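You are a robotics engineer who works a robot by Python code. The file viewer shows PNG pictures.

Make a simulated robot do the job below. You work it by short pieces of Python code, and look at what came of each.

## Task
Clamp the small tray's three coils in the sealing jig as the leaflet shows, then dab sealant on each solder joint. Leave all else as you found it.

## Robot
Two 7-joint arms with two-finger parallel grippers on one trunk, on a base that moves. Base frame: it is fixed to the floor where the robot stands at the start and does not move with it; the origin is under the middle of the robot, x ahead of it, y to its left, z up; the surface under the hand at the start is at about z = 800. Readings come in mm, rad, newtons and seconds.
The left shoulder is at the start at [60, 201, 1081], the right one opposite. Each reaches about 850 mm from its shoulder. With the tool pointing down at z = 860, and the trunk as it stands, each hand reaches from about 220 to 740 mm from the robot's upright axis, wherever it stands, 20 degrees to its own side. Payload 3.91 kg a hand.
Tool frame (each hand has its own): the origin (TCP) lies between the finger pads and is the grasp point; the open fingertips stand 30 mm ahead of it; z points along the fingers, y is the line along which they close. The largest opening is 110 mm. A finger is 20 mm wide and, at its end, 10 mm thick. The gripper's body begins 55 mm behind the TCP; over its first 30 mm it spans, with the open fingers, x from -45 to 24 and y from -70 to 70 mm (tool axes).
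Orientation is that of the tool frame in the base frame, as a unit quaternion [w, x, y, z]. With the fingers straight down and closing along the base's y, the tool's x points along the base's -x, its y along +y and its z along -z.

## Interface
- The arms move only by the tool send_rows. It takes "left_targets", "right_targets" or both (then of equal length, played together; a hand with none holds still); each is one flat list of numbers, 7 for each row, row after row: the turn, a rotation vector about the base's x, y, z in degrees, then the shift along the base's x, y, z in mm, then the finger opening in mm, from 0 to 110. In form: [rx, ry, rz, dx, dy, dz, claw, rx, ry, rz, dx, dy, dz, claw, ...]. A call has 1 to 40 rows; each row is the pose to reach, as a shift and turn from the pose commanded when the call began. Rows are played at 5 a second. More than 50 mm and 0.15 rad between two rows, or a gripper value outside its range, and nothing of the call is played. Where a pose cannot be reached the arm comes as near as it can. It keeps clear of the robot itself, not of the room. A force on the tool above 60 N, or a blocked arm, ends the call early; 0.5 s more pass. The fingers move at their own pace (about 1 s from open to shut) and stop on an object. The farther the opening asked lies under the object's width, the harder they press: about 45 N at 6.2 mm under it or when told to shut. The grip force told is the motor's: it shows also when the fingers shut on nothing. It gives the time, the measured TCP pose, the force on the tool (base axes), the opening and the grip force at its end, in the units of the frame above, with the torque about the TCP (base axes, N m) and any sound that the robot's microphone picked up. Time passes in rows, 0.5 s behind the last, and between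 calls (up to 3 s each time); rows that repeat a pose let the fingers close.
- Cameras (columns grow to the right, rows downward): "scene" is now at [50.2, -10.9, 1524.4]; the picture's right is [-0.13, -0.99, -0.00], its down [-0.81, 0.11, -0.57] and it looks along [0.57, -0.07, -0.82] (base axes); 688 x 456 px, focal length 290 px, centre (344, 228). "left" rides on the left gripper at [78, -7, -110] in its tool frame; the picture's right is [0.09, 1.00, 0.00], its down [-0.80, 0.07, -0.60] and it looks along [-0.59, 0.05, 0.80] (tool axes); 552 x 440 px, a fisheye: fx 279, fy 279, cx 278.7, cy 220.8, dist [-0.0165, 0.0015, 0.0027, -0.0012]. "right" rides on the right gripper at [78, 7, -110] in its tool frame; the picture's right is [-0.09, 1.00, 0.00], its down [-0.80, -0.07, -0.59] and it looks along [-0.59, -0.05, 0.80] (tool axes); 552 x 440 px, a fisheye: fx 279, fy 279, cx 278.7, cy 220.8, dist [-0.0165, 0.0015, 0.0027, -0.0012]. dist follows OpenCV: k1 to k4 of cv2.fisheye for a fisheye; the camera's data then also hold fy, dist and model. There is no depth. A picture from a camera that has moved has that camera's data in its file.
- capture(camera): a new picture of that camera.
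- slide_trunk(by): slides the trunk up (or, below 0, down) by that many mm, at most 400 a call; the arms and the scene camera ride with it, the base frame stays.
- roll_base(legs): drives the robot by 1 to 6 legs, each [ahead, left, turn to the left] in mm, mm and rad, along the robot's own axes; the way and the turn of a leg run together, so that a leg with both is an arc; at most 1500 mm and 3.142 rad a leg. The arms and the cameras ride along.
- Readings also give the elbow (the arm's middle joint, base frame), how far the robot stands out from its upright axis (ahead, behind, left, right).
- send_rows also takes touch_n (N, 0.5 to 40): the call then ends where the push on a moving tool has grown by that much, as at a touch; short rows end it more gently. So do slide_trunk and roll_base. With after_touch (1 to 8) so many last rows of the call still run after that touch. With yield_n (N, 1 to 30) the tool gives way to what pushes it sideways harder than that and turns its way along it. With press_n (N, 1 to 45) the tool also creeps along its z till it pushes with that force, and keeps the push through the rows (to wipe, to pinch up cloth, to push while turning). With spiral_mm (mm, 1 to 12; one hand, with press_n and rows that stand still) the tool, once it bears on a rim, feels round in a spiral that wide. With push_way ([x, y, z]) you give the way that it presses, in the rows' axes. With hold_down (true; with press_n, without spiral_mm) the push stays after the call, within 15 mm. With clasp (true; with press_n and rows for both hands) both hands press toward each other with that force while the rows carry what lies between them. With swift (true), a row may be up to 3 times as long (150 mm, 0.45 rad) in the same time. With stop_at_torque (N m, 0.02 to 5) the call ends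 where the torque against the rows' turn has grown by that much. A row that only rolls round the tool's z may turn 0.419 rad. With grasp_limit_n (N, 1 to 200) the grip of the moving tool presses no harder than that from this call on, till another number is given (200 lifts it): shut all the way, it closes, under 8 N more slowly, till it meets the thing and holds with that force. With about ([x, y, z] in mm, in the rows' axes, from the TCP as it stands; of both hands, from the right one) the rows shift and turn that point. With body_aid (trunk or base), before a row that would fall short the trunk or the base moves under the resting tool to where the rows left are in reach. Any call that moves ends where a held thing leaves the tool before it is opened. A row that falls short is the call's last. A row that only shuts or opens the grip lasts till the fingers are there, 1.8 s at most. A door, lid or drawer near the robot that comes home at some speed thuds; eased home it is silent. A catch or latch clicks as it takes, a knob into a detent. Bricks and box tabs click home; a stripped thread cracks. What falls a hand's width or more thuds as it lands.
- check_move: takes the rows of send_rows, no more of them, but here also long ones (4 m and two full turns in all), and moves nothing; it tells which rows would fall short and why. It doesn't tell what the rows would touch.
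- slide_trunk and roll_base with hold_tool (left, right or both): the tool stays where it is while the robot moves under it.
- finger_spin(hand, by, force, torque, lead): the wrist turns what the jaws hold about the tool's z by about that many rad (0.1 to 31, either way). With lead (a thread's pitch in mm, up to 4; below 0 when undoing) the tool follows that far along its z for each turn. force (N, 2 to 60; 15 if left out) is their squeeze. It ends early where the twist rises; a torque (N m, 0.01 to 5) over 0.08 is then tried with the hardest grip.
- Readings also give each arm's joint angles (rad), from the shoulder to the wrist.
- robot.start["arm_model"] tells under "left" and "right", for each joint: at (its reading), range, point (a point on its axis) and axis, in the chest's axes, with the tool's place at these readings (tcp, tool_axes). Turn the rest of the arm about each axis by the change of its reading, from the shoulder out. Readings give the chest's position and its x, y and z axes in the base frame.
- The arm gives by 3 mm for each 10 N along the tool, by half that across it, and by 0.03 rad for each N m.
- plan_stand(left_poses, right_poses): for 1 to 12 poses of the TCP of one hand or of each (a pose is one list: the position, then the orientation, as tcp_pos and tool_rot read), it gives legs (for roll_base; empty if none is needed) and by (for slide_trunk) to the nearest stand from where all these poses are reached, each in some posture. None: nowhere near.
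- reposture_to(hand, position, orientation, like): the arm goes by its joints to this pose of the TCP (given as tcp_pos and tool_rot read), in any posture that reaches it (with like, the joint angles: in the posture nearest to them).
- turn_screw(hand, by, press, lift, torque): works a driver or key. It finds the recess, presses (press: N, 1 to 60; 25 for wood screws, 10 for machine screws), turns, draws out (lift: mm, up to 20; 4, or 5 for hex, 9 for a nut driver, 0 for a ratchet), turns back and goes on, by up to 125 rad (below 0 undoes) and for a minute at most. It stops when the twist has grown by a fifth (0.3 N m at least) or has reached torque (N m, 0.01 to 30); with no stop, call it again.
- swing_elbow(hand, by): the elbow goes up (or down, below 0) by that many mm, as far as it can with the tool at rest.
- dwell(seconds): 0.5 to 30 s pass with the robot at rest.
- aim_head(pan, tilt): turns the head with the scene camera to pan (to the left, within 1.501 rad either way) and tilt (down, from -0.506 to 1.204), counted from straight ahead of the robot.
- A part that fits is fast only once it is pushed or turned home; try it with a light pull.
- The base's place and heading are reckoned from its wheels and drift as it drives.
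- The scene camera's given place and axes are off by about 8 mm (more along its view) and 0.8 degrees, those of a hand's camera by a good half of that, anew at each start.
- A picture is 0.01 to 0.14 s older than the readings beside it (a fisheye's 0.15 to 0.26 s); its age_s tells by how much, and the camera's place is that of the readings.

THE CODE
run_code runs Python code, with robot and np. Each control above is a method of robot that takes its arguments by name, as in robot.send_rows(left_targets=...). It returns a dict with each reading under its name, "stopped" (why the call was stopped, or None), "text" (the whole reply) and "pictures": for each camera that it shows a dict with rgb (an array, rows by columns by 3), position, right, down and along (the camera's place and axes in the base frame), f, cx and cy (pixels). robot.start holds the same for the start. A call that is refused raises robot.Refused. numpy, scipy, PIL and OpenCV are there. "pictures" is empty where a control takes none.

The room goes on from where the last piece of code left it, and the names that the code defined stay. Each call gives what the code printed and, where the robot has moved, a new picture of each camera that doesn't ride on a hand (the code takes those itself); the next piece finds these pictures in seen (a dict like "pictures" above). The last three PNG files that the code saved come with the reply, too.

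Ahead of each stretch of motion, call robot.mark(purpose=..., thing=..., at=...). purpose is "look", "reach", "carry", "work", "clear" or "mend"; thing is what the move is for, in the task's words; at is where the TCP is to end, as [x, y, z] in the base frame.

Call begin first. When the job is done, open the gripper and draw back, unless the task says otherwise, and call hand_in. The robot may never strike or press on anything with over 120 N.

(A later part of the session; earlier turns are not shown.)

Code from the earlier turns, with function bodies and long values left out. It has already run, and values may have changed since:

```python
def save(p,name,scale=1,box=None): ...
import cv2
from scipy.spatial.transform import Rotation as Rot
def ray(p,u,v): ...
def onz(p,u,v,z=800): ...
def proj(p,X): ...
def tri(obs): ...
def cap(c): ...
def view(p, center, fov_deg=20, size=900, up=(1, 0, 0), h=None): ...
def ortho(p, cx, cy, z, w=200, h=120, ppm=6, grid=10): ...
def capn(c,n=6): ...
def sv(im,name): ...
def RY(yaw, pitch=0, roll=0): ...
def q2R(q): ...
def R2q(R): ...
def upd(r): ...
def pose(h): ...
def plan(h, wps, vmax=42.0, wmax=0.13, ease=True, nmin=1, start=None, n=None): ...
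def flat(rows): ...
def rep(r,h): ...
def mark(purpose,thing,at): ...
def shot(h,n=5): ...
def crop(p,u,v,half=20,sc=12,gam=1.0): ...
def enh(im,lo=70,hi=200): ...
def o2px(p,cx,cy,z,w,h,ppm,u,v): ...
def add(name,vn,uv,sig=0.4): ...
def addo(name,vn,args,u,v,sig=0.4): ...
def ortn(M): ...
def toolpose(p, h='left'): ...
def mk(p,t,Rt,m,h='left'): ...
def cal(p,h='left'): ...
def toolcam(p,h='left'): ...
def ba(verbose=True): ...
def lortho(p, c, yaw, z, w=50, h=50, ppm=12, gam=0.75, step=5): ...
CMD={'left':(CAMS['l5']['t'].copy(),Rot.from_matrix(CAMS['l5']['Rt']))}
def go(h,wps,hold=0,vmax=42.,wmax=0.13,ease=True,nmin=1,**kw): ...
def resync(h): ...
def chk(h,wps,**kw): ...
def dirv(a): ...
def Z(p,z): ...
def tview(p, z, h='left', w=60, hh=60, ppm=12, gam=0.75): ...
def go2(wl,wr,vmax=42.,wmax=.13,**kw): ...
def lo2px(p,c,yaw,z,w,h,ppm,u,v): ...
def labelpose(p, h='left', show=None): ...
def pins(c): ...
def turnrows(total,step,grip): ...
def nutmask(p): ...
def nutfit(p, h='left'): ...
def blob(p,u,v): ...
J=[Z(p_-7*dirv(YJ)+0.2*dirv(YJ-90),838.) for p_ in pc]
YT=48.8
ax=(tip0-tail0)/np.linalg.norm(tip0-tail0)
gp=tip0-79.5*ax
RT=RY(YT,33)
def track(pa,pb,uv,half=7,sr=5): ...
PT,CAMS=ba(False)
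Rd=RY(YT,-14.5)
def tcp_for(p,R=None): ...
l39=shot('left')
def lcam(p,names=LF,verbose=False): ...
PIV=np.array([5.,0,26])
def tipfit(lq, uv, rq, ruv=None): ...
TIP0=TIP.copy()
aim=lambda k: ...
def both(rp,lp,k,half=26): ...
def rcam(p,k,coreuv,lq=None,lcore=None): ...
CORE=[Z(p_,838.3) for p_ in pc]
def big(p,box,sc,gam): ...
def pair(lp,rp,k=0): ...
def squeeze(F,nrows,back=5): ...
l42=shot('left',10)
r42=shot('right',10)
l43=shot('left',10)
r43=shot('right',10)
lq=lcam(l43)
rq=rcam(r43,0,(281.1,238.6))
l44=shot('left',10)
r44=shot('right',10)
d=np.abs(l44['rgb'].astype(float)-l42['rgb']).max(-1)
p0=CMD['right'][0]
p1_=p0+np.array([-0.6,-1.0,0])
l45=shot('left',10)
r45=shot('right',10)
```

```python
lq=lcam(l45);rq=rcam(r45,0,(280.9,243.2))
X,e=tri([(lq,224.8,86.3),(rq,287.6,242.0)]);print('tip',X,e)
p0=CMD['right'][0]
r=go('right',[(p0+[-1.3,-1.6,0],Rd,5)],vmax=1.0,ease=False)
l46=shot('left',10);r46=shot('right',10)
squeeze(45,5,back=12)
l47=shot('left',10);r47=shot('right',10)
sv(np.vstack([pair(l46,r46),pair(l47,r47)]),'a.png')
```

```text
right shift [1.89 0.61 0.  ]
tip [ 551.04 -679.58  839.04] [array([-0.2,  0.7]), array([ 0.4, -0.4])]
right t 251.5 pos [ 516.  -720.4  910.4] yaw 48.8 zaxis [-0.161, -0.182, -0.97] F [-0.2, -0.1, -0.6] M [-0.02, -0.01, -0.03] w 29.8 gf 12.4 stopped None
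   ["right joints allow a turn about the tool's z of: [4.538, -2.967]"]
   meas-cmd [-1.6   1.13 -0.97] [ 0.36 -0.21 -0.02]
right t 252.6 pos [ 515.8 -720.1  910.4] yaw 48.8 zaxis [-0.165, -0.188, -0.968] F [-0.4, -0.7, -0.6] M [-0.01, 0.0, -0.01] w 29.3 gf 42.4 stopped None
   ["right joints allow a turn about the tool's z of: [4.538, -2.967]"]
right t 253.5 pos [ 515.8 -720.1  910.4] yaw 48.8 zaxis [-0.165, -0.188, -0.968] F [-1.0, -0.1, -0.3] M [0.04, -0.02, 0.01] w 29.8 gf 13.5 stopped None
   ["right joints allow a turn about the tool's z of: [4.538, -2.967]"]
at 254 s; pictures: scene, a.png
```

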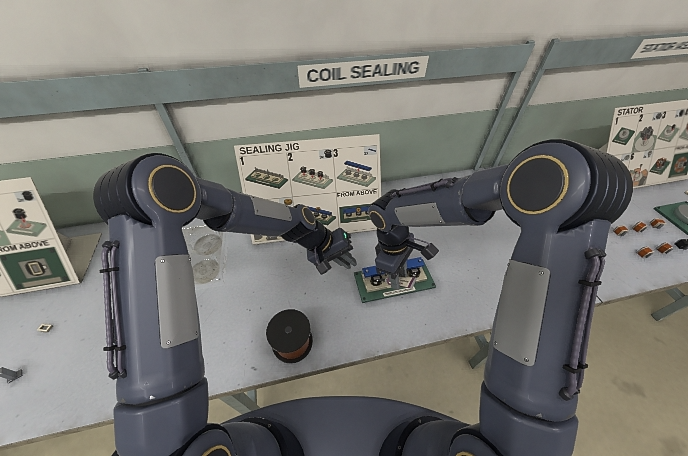

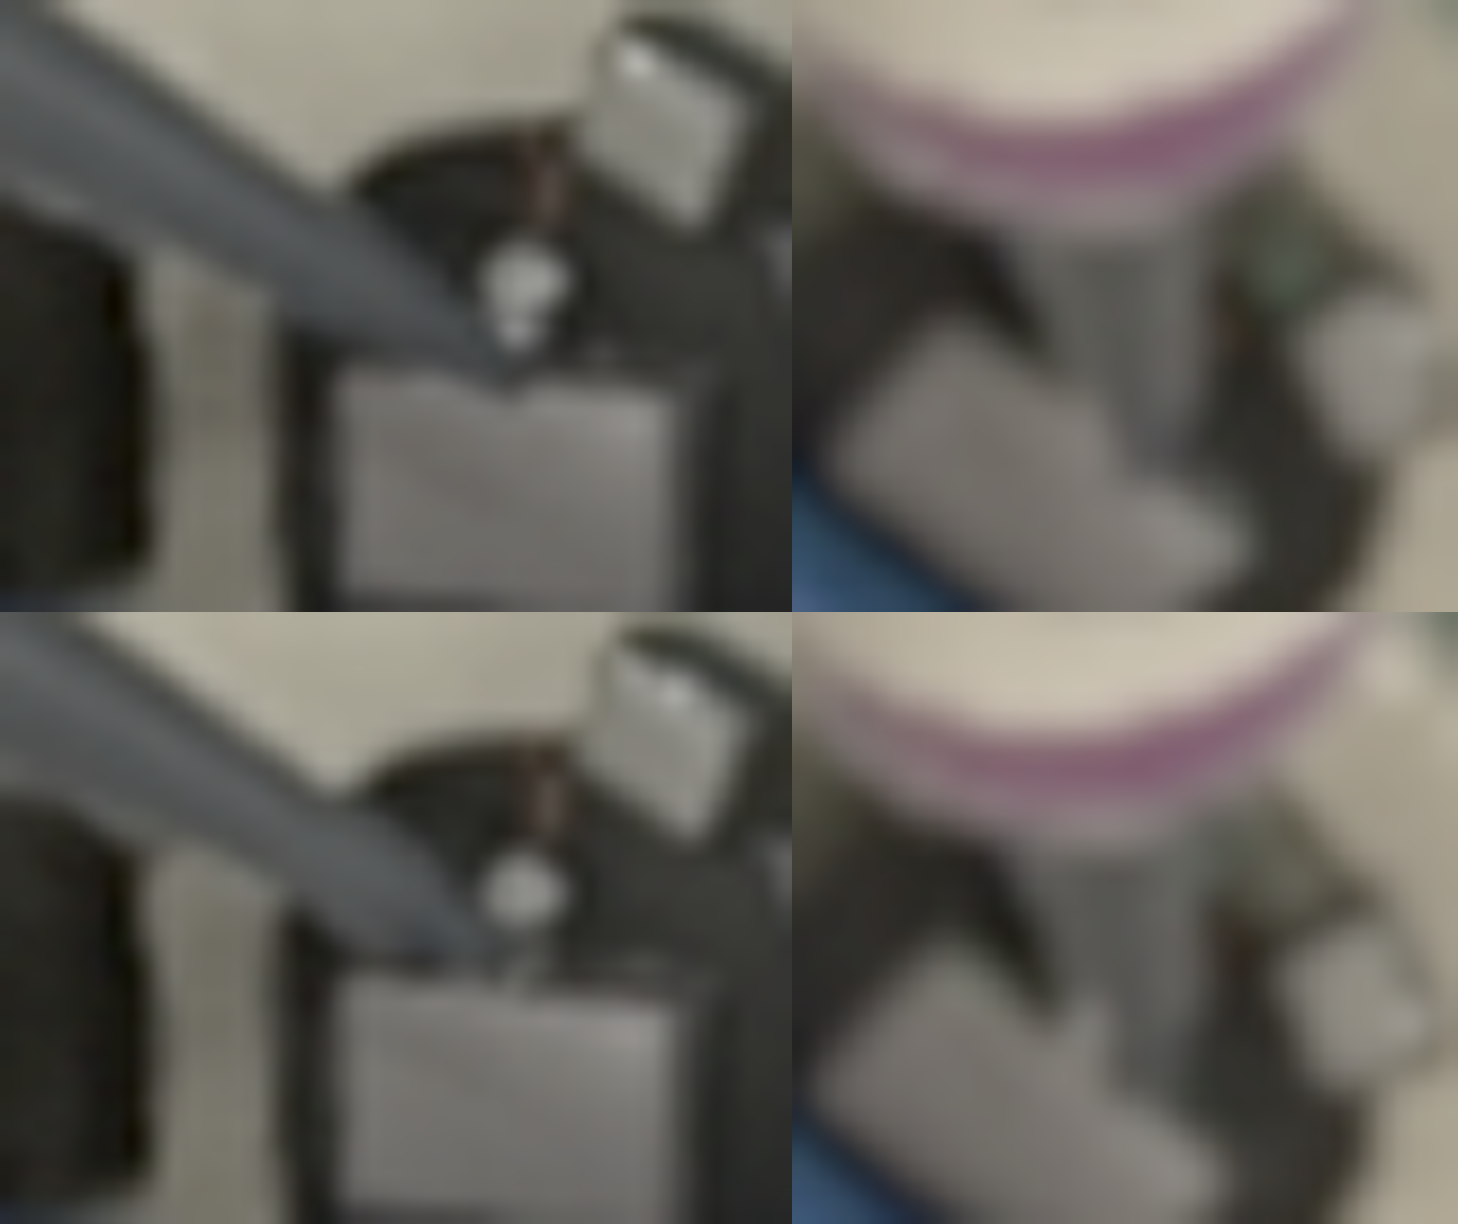

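```python
p0=CMD['right'][0]
mark("work","sealant on the first solder joint",p0+[0,0,12])
r=go('right',[(p0+[-3,-4,12],Rd,5)],vmax=5,hold=1)
l48=shot('left',16);r48=shot('right',16)
def align(pa,pb,uv,box,sc,gam):
    d=track(pa,pb,uv,half=12)-uv
    M=np.float32([[1,0,-d[0]],[0,1,-d[1]]]);q=dict(pb);q['rgb']=cv2.warpAffine(pb['rgb'],M,(552,440),flags=cv2.INTER_CUBIC)
    return big(pa,box,sc,gam),big(q,box,sc,gam)
a,b=align(l39,l48,(228,96),(200,64,244,102),18,.5)
sv(np.hstack([a,b]),'a.png')
sv(big(r48,(262,215,312,260),18,.55),'b.png')
```

```text
right t 254.9 pos [ 512.4 -724.3  923. ] yaw 48.7 zaxis [-0.167, -0.184, -0.969] F [-0.4, -0.2, -0.2] M [0.0, -0.03, 0.0] w 29.8 gf 13.3 stopped None
   ["right joints allow a turn about the tool's z of: [4.712, -2.967]"]
   meas-cmd [-2.2   1.23 -0.37] [ 0.21  0.1  -0.14]
at 255 s; pictures: scene, a.png, b.png
```

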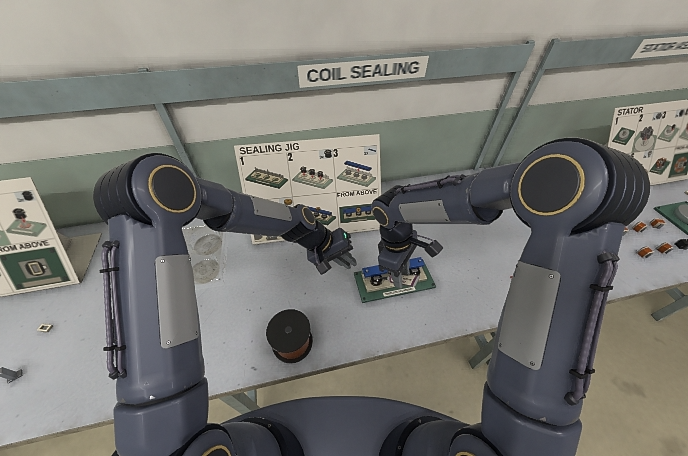

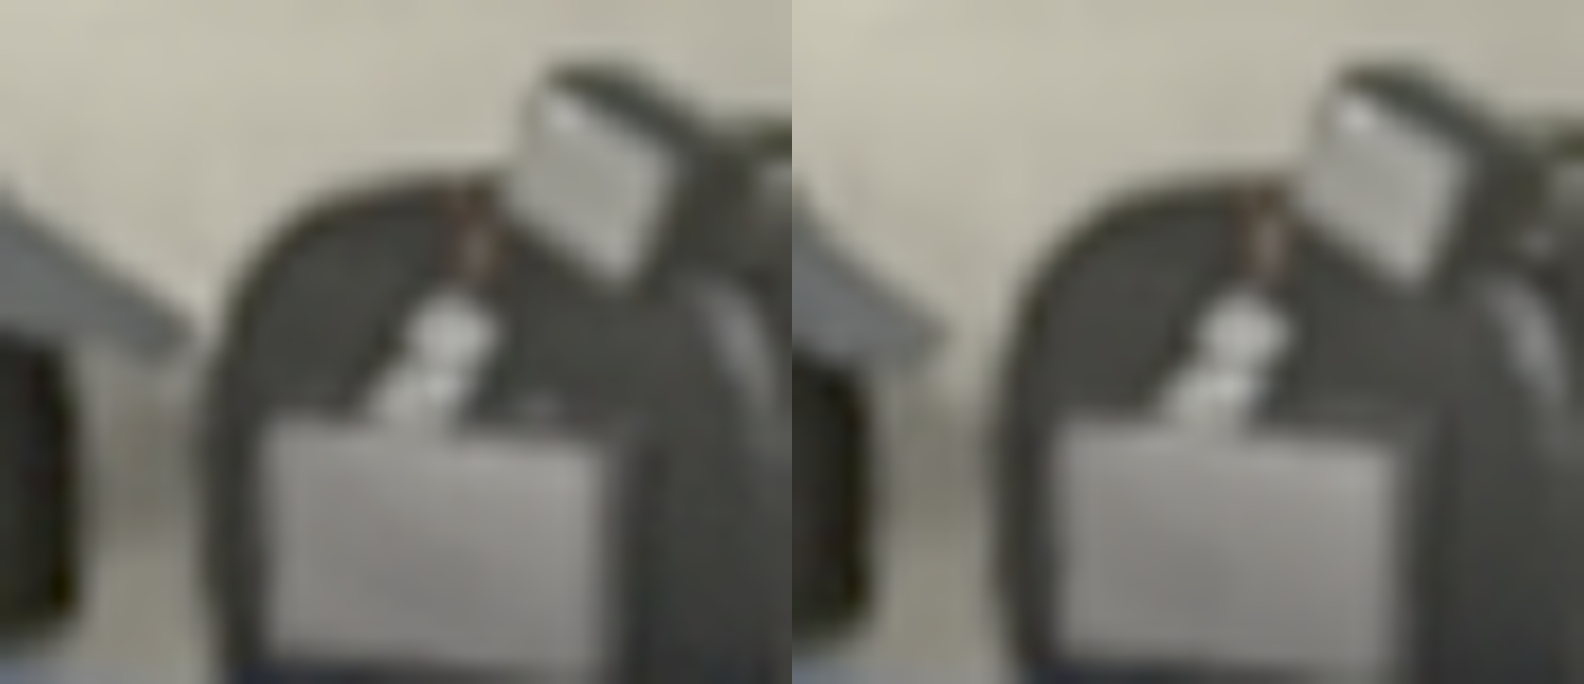

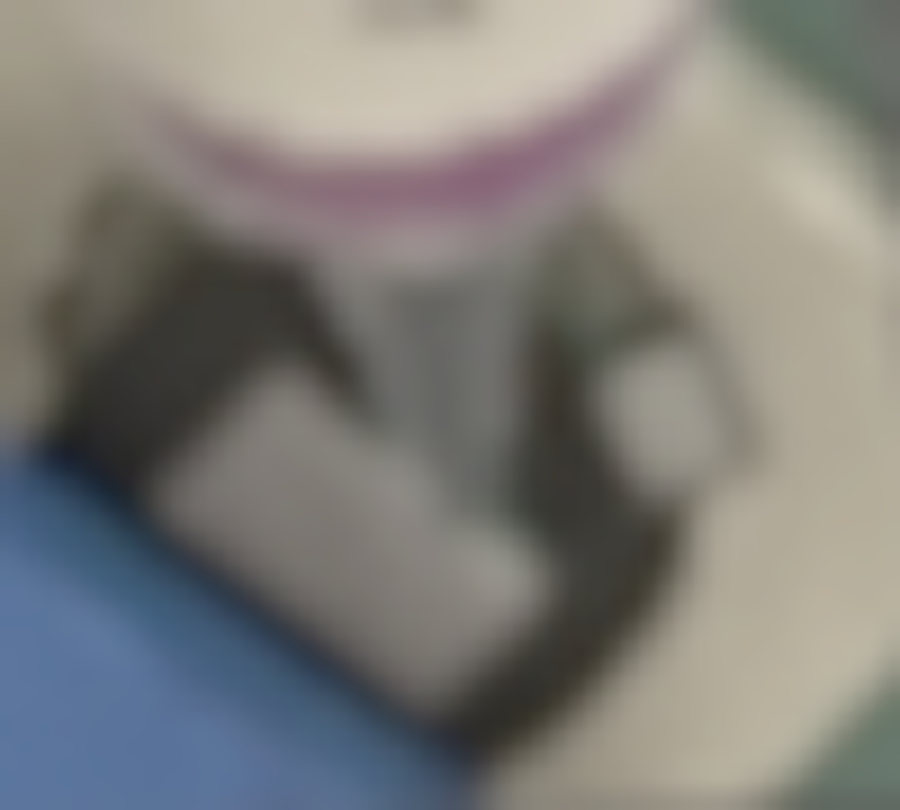

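```python
def rotim(im,ang):
    h_,w_=im.shape[:2];return cv2.warpAffine(im,cv2.getRotationMatrix2D((w_/2,h_/2),ang,1),(w_,h_))
sv(np.rot90(lortho(CAMS['r37'],gp,YT,813,w=40,h=80,ppm=16,step=0,gam=.9),-1).copy(),'a.png')
sv(np.rot90(lortho(CAMS['l9'],gp,YT,813,w=40,h=80,ppm=16,step=0,gam=.9),-1).copy(),'b.png')
sv(big(l48,(60,5,190,85),10,.8),'c.png')
```

```text
at 255 s; pictures: a.png, b.png, c.png
```

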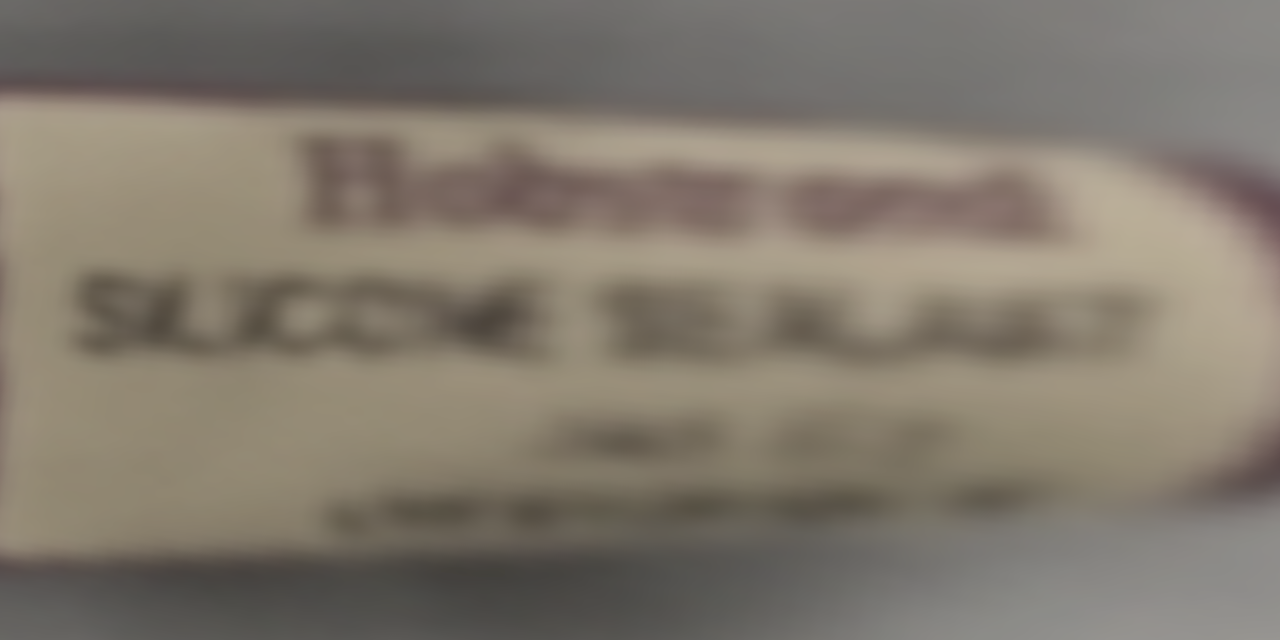

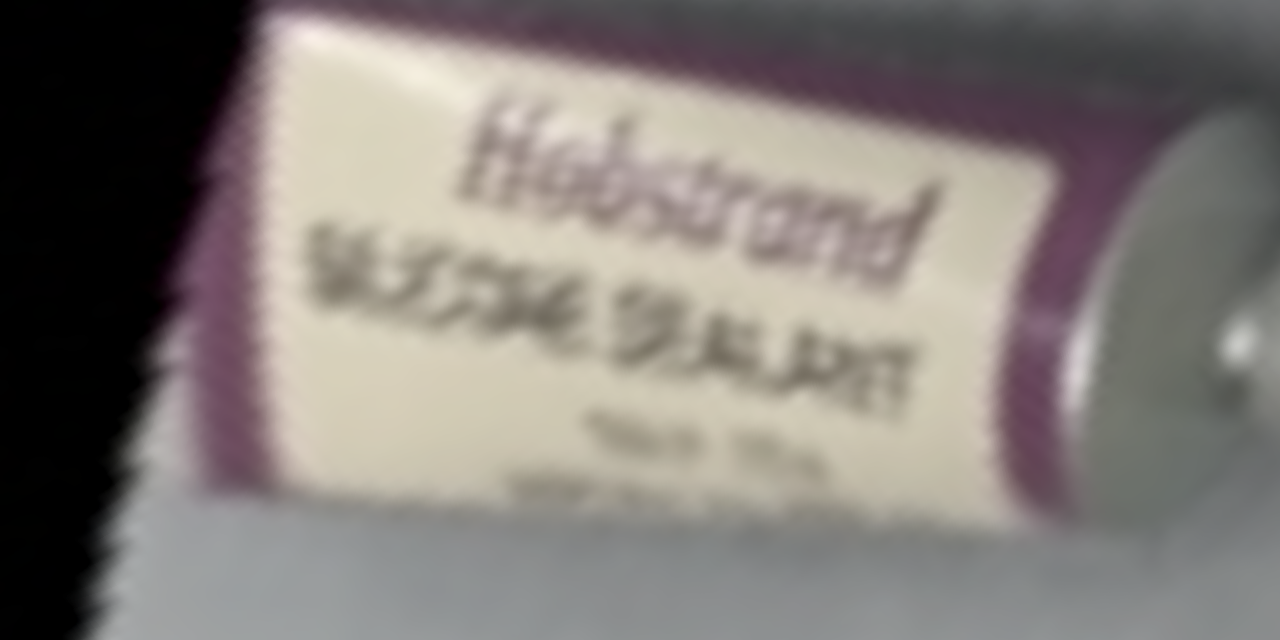

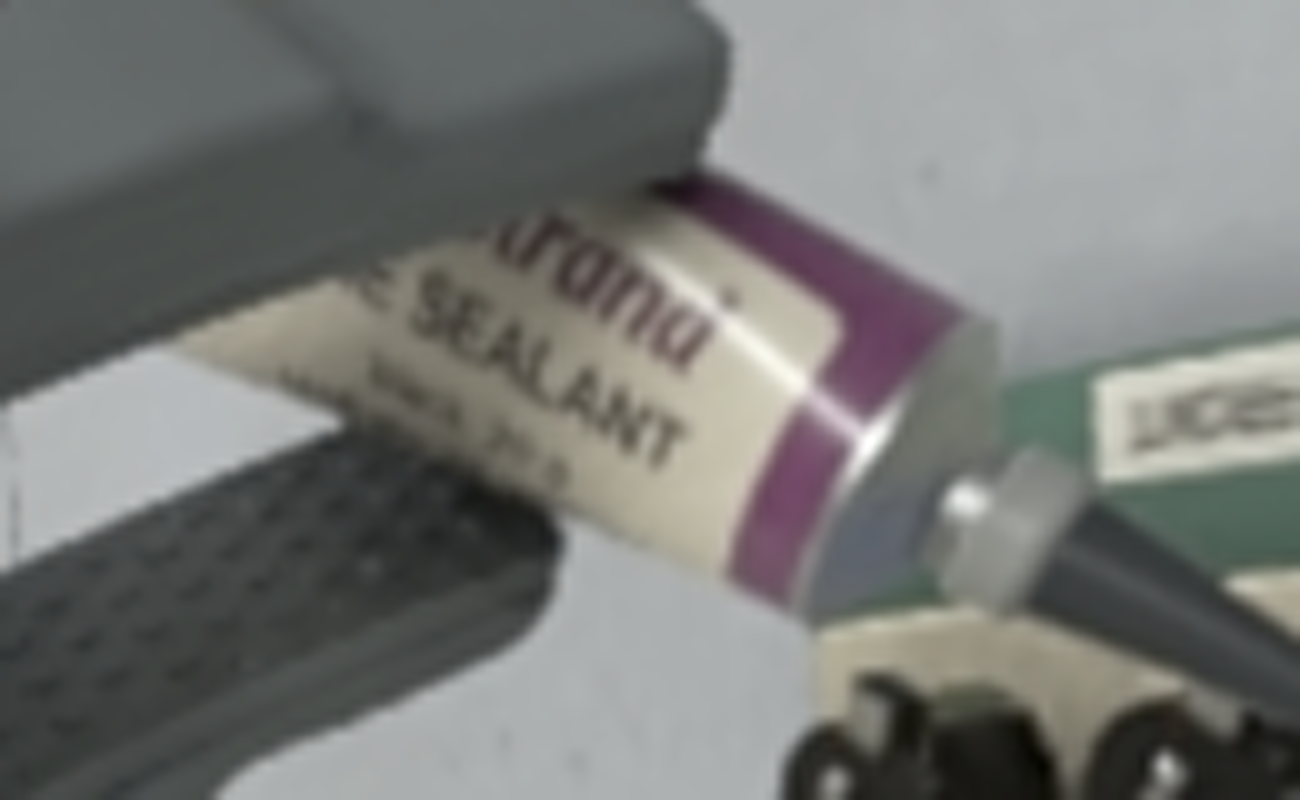

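```python
lq=lcam(l48);rq=rcam(r48,0,(281.4,244.8))
d=track(l39,l48,(228,96),half=12)-(228,96)
X,e=tri([(lq,207.5+d[0],82.7+d[1]),(rq,288.0,243.6)]);print('tip',X,e)
tgt=np.array([549.2,-682.4,838.6]);d=tgt-X;print(d)
p0=CMD['right'][0]
r=go('right',[(p0+[d[0],d[1],d[2]*.6],Rd,5),(p0+d,Rd,5)],vmax=2.5)
l49=shot('left',10);r49=shot('right',10)
sv(pair(l49,r49),'a.png')
```

```text
right shift [-0.1  0.2  0. ]
tip [ 547.02 -683.76  850.91] [array([-0.1,  0.2]), array([ 0.1, -0.1])]
[  2.18   1.36 -12.31]
right t 256.6 pos [ 515.3 -725.1  909.9] yaw 48.7 zaxis [-0.167, -0.184, -0.969] F [-0.5, -0.4, 0.6] M [0.04, 0.02, 0.02] w 29.8 gf 14.3 stopped None
   ["right joints allow a turn about the tool's z of: [4.538, -2.967]"]
   meas-cmd [-1.47 -0.93 -1.16] [ 0.21  0.1  -0.14]
at 257 s; pictures: scene, a.png
```

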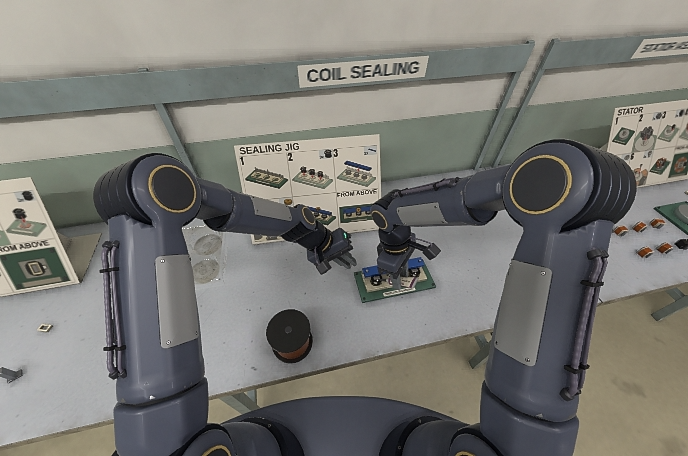

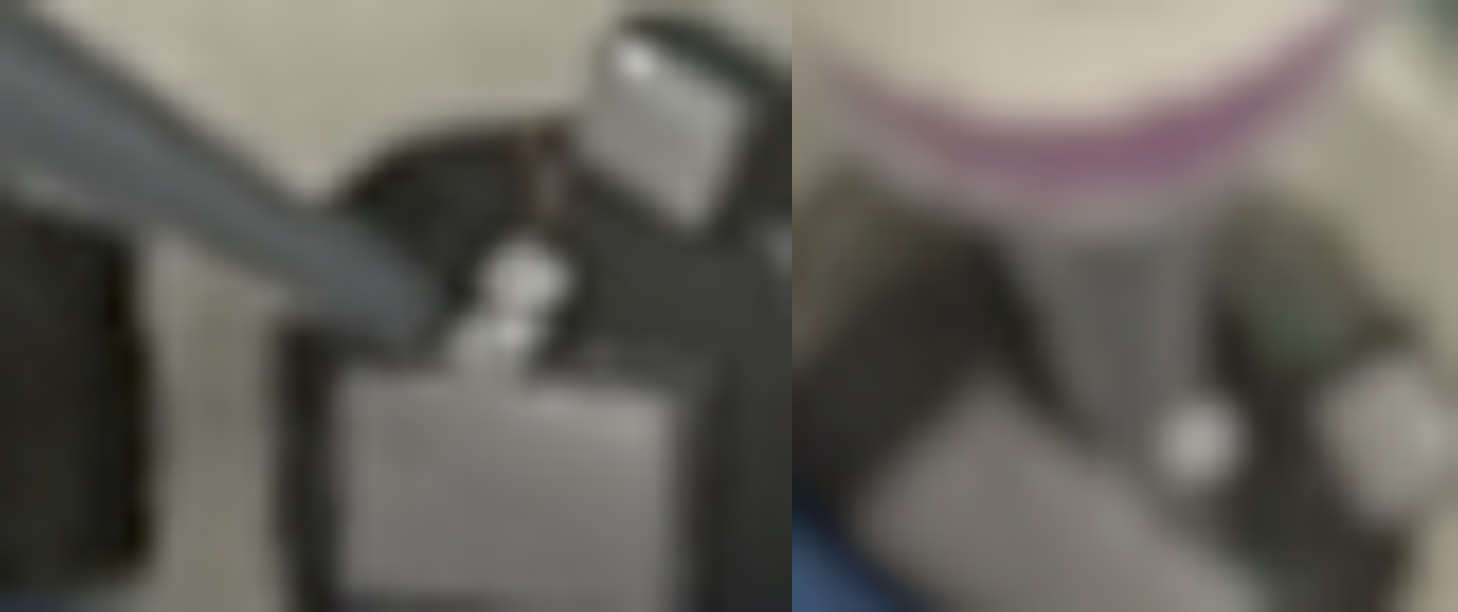

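```python
p0=CMD['right'][0]
r=go('right',[(p0+[0,2.3,-0.3],Rd,5)],vmax=1.2,ease=False)
l50=shot('left',10);r50=shot('right',10)
squeeze(60,12,back=12)
l51=shot('left',10);r51=shot('right',10)
sv(np.vstack([pair(l50,r50),pair(l51,r51)]),'a.png')
```

```text
right t 257.3 pos [ 515.5 -721.4  910.4] yaw 48.7 zaxis [-0.167, -0.184, -0.969] F [0.0, -0.1, -1.2] M [0.0, -0.03, -0.03] w 29.8 gf 13.9 stopped None
   ["right joints allow a turn about the tool's z of: [4.538, -2.967]"]
   meas-cmd [-1.27  0.47 -0.36] [ 0.21  0.1  -0.14]
right t 259.8 pos [ 515.3 -721.4  910. ] yaw 48.6 zaxis [-0.168, -0.183, -0.969] F [-0.1, 0.0, -0.2] M [0.0, -0.03, -0.03] w 29.3 gf 43.2 stopped None
   ["right joints allow a turn about the tool's z of: [4.538, -2.967]"]
right t 260.5 pos [ 515.3 -721.4  910. ] yaw 48.6 zaxis [-0.168, -0.183, -0.969] F [0.6, -0.1, 0.5] M [-0.01, 0.0, 0.02] w 29.7 gf 15.1 stopped None
   ["right joints allow a turn about the tool's z of: [4.538, -2.967]"]
at 261 s; pictures: scene, a.png
```

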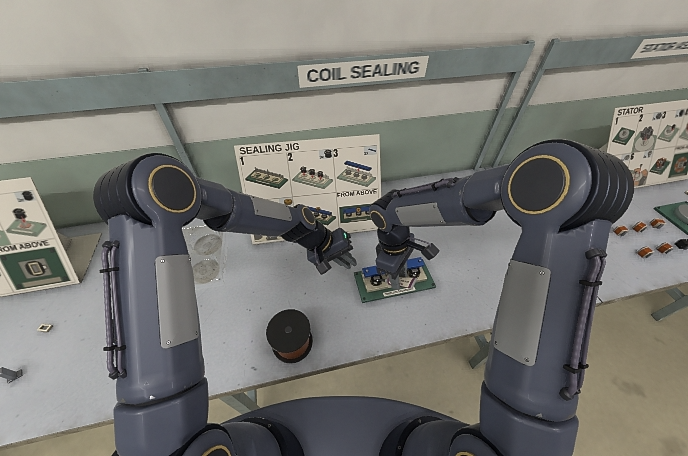

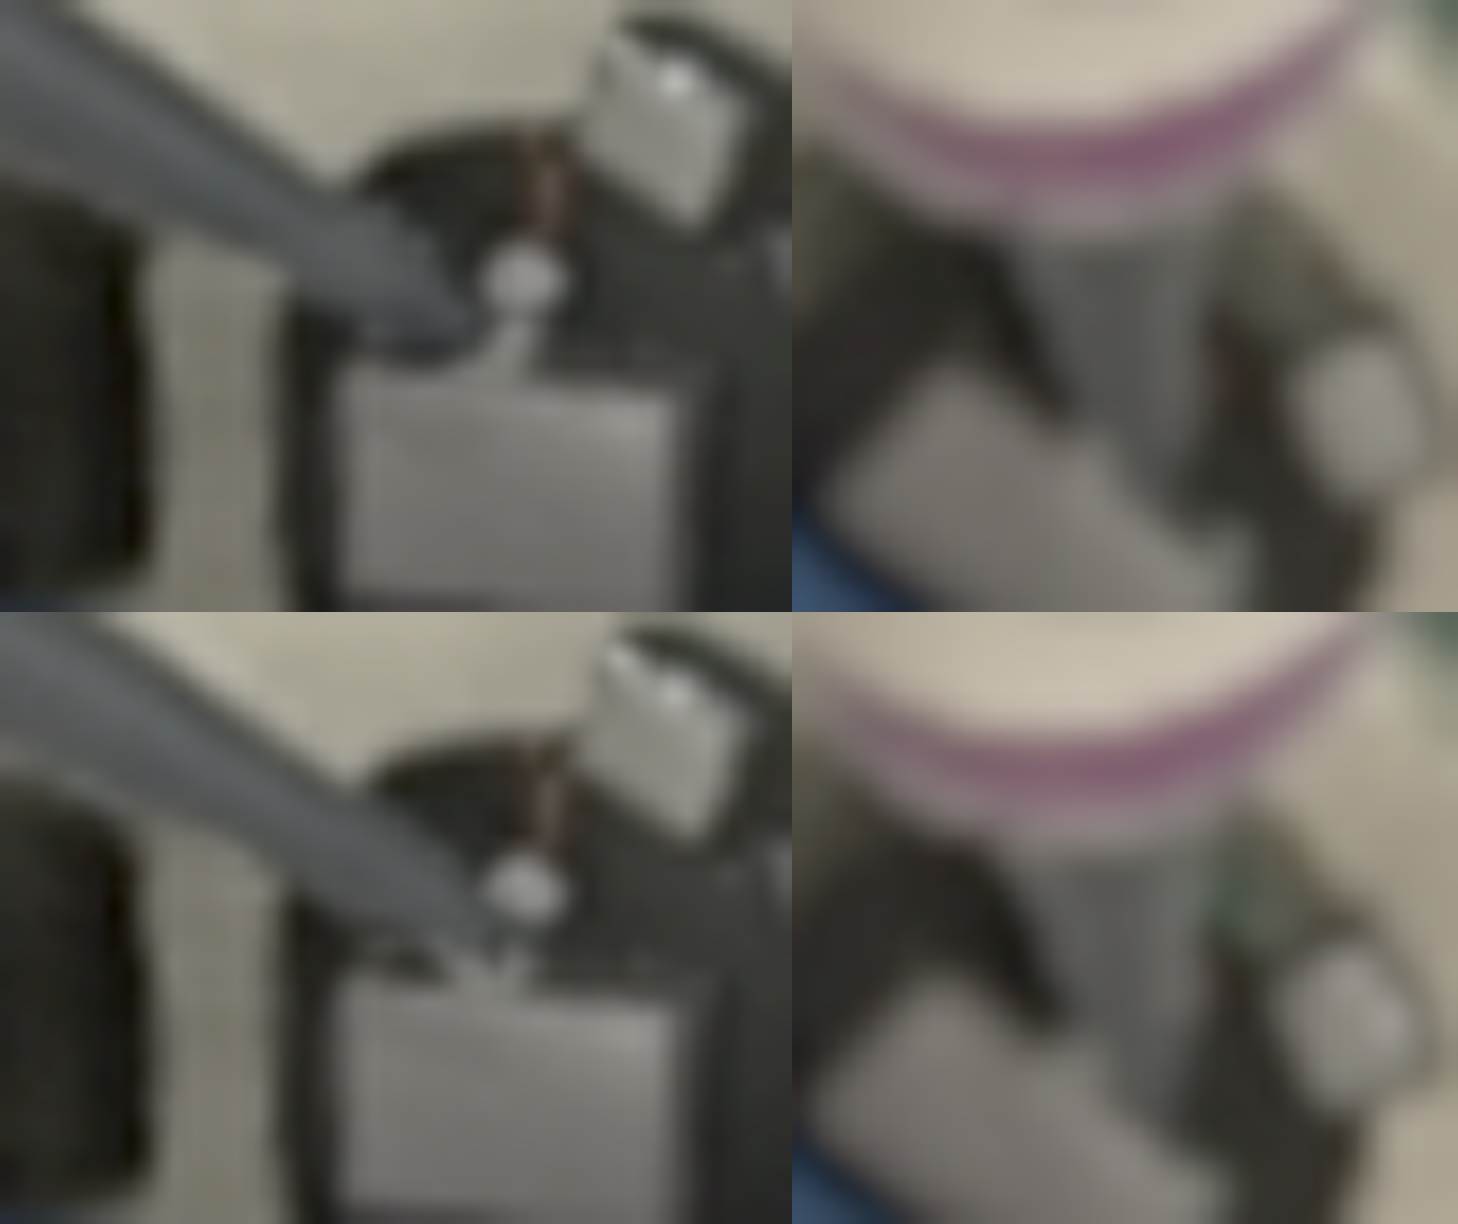

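```python
lq=lcam(l51);rq=rcam(r51,0,(280.7,245.6))
tp,x=tipfit(lq,(222.8,84.0),rq,(288,244.5));print(tp,x)
TIP=PIV+Rot.from_euler('y',x[0],degrees=True).apply(TIP0-PIV);print(TIP)
axT=Rot.from_euler('y',x[0],degrees=True).apply(RT.inv().apply(ax));print('axis now',Rd.apply(axT))
Rs=RY(10,-46);print('axis steep',Rs.apply(axT),np.degrees(np.arccos(-Rs.apply(axT)[2])))
def tipway(pts): return [(tcp_for(p_,R_),R_,5) for p_,R_ in pts]
W=tipway([(J[0]+[-3,-4,14],Rd),(J[1]+[-14,-6,30],RY(36,-22)),(J[2]+[-8,2,24],RY(16,-40)),(J[2]+[-2,0,10],Rs)])
chk('right',W+tipway([(J[2],Rs),(J[2]+[0,0,12],Rs),(J[1]+[0,0,12],Rs),(J[1],Rs)]))
```

```text
right shift [1.58 0.99 0.  ]
[ 549.46 -681.23  839.  ] [-3.51 -2.   -0.95  0.47]
[-69.26  -0.09  56.26]
axis now [ 0.53  0.61 -0.59]
axis steep [ 0.37  0.07 -0.93] 22.035136193747256
11 rows
every row is in reach
at 261 s; pictures: scene
```

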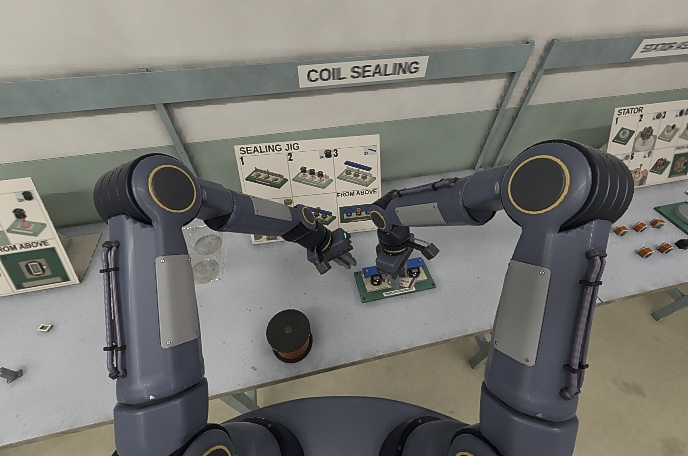

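```python
mark("carry","sealant tube to the far solder joint",tcp_for(J[2],Rs))
r=go('right',W,vmax=22,wmax=.1,hold=2,grasp_limit_n=9)
l52=shot('left',12);r52=shot('right',12)
save(r52,'r.png',2);save(l52,'l.png',2)
cr=cal(r52,'right');tp=cr['t']+cr['Rt']@TIP;lq=lcam(l52,verbose=True);print(tp,proj(lq,tp),proj(cr,tp),proj(cr,CORE[2]),proj(lq,J[2]))
sv(np.hstack([crop(l52,140,84,22,18,.7),crop(r52,286,242,22,18,.7)]),'a.png')
```

```text
right t 263.2 pos [ 547.  -795.7  937. ] yaw 9.7 zaxis [-0.704, -0.119, -0.7] F [0.0, 0.1, 0.3] M [0.0, 0.0, 0.01] w 29.9 gf 9.9 stopped None
   ["right joints allow a turn about the tool's z of: [3.84, -3.142]"]
   meas-cmd [-1.5   0.09  0.1 ] [ 0.15 -0.42 -0.33]
[ 0.3  -0.07 -1.16 -0.   -0.   -0.  ] [0.7  0.07 0.75 0.06 2.16 0.32 0.12 0.22 0.39 0.52]
[ 554.81 -794.28  848.1 ] [[132.37  83.11]] [[286.86 243.5 ]] [[286.49 256.44]] [[141.44  84.24]]
at 263 s; pictures: scene, r.png, l.png, a.png
```

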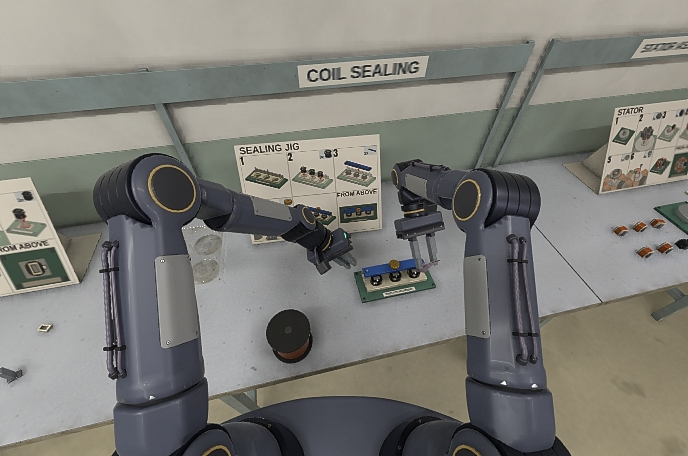

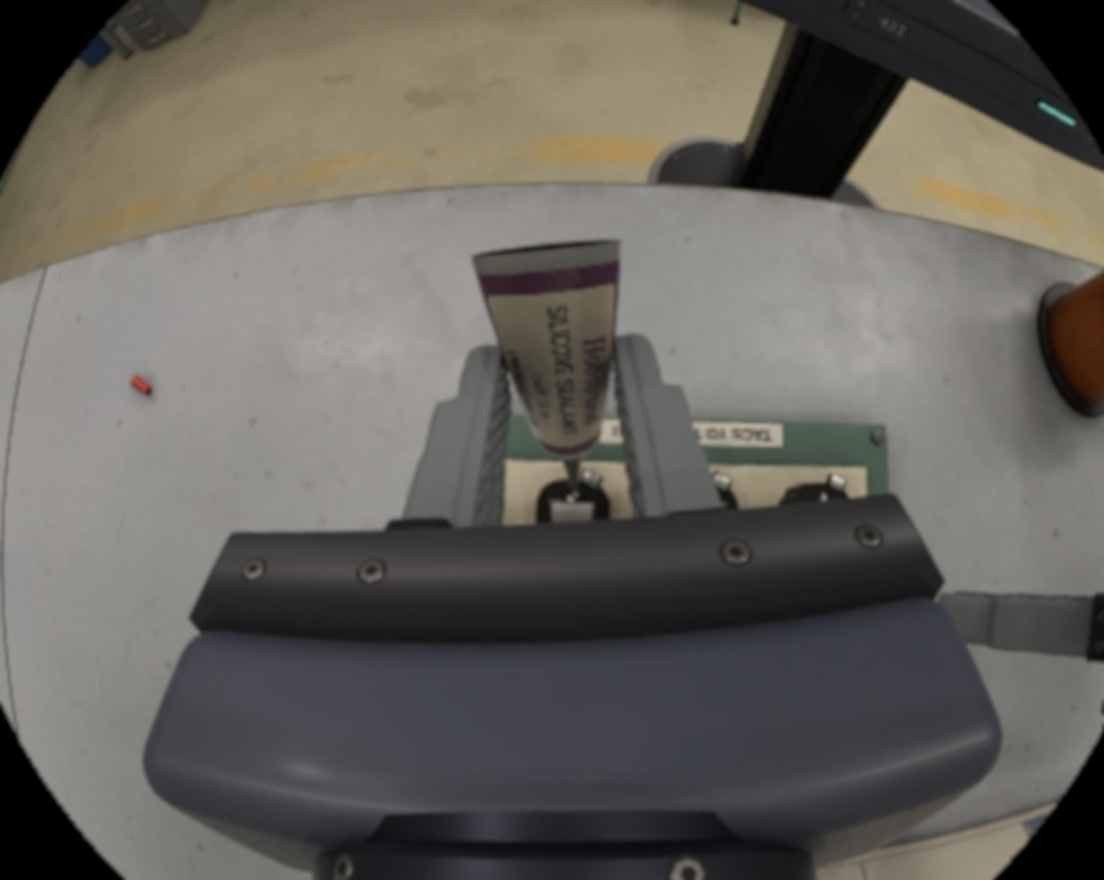

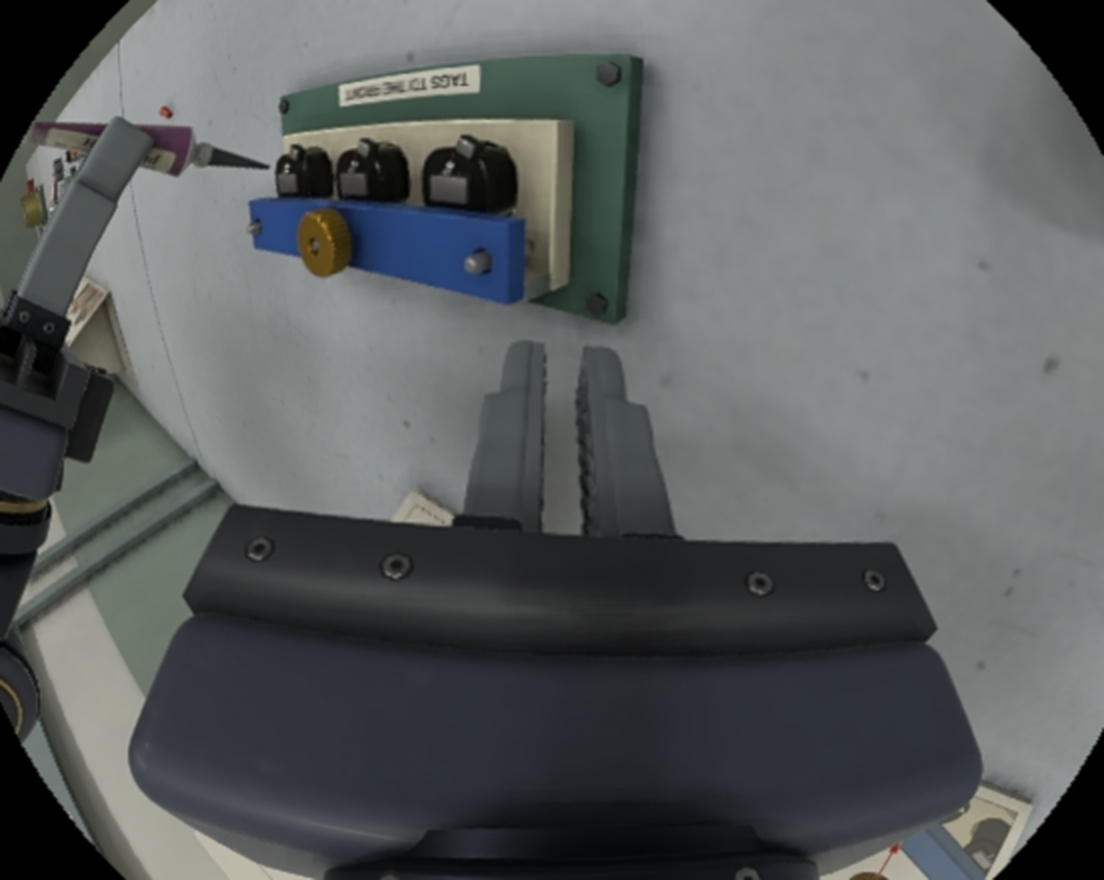

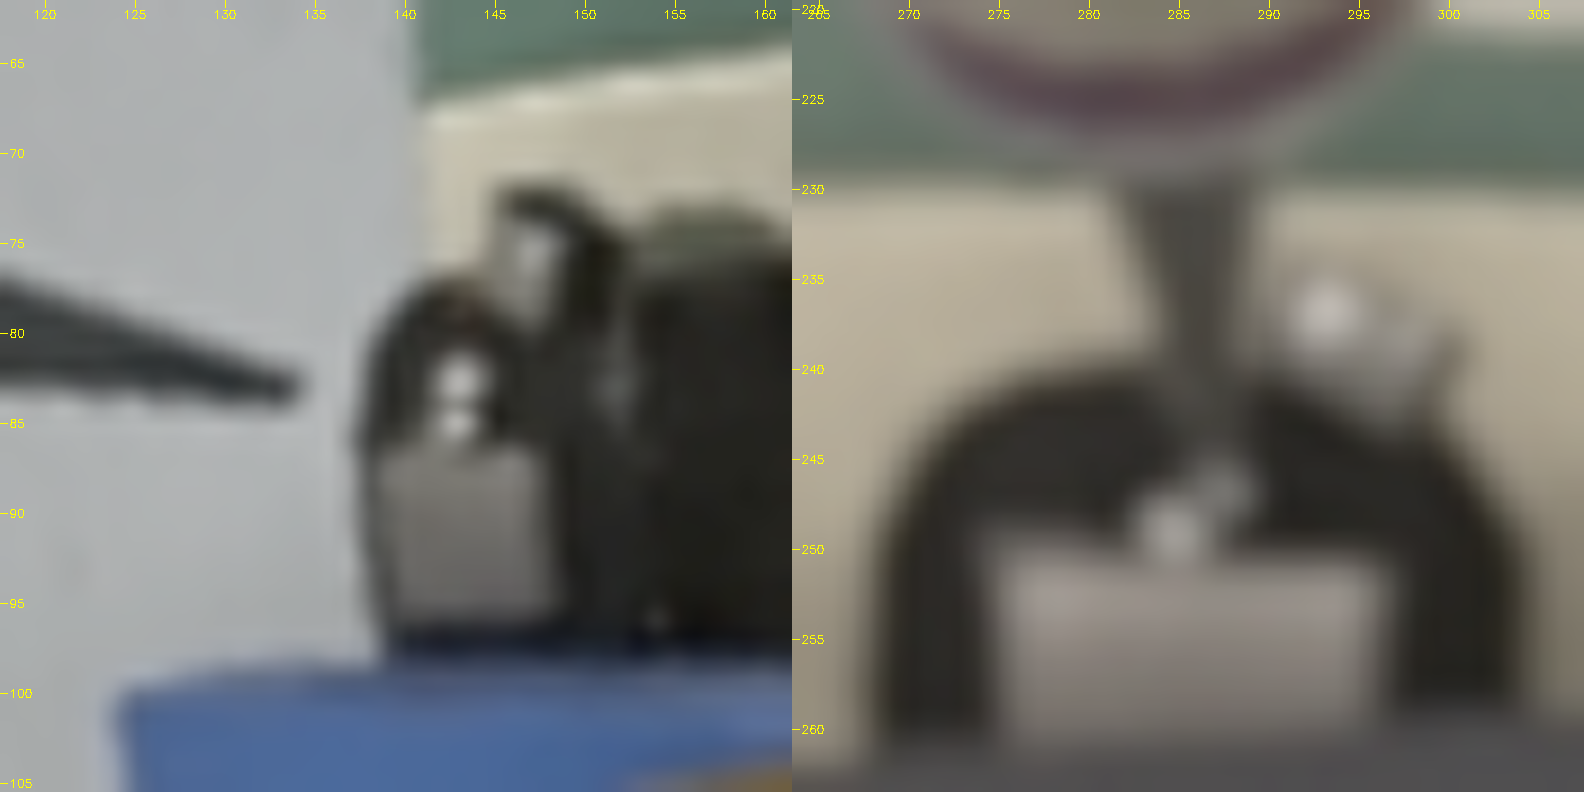

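```python
Xt,e1=tri([(lq,134.3,83.1),(cr,287,244)]);Xj,e2=tri([(lq,142.8,84.0),(cr,286.2,247.8)]);print(Xt,e1,Xj,e2)
d=Xj-Xt;print(d)
p0=CMD['right'][0]
mark("work","sealant on the far solder joint",p0+d)
r=go('right',[(p0+[d[0]-.3,d[1],d[2]+4.5],Rs,5)],vmax=2.5,ease=False)
r=go('right',[(p0+[d[0]-.3,d[1],d[2]-0.5],Rs,5)],vmax=.7,ease=False,touch_n=1.5)
l53=shot('left',12);r53=shot('right',12)
def pair2(lp,rp,k):
    u=proj(lcam(lp),J[k])[0];u0,v0=int(round(u[0])),int(round(u[1]))
    return np.hstack([crop(lp,u0-3,v0,18,18,.6),crop(rp,286,243,18,18,.6)])
sv(np.vstack([pair2(l52,r52,2),pair2(l53,r53,2)]),'a.png')
```

```text
[ 555.14 -794.19  846.06] [array([-0. , -0.1]), array([0. , 0.1])] [ 557.91 -794.87  836.31] [array([-0. , -0.2]), array([0. , 0.3])]
[ 2.77 -0.68 -9.75]
right t 264.1 pos [ 550.3 -796.3  932.7] yaw 9.9 zaxis [-0.71, -0.121, -0.694] F [-0.2, -0.7, -1.1] M [-0.01, 0.03, 0.0] w 29.9 gf 9.5 stopped None
   ["right joints allow a turn about the tool's z of: [3.84, -3.142]"]
   meas-cmd [-0.67  0.18  1.04] [ 0.2   0.1  -0.12]
right t 265.9 pos [ 548.5 -797.3  927.5] yaw 9.9 zaxis [-0.71, -0.121, -0.694] F [-0.3, 0.0, 0.4] M [0.0, -0.01, -0.02] w 29.9 gf 9.9 stopped None
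   ["right joints allow a turn about the tool's z of: [3.84, -3.142]"]
   meas-cmd [-2.47 -0.82  0.84] [ 0.2   0.1  -0.12]
at 266 s; pictures: scene, a.png
```

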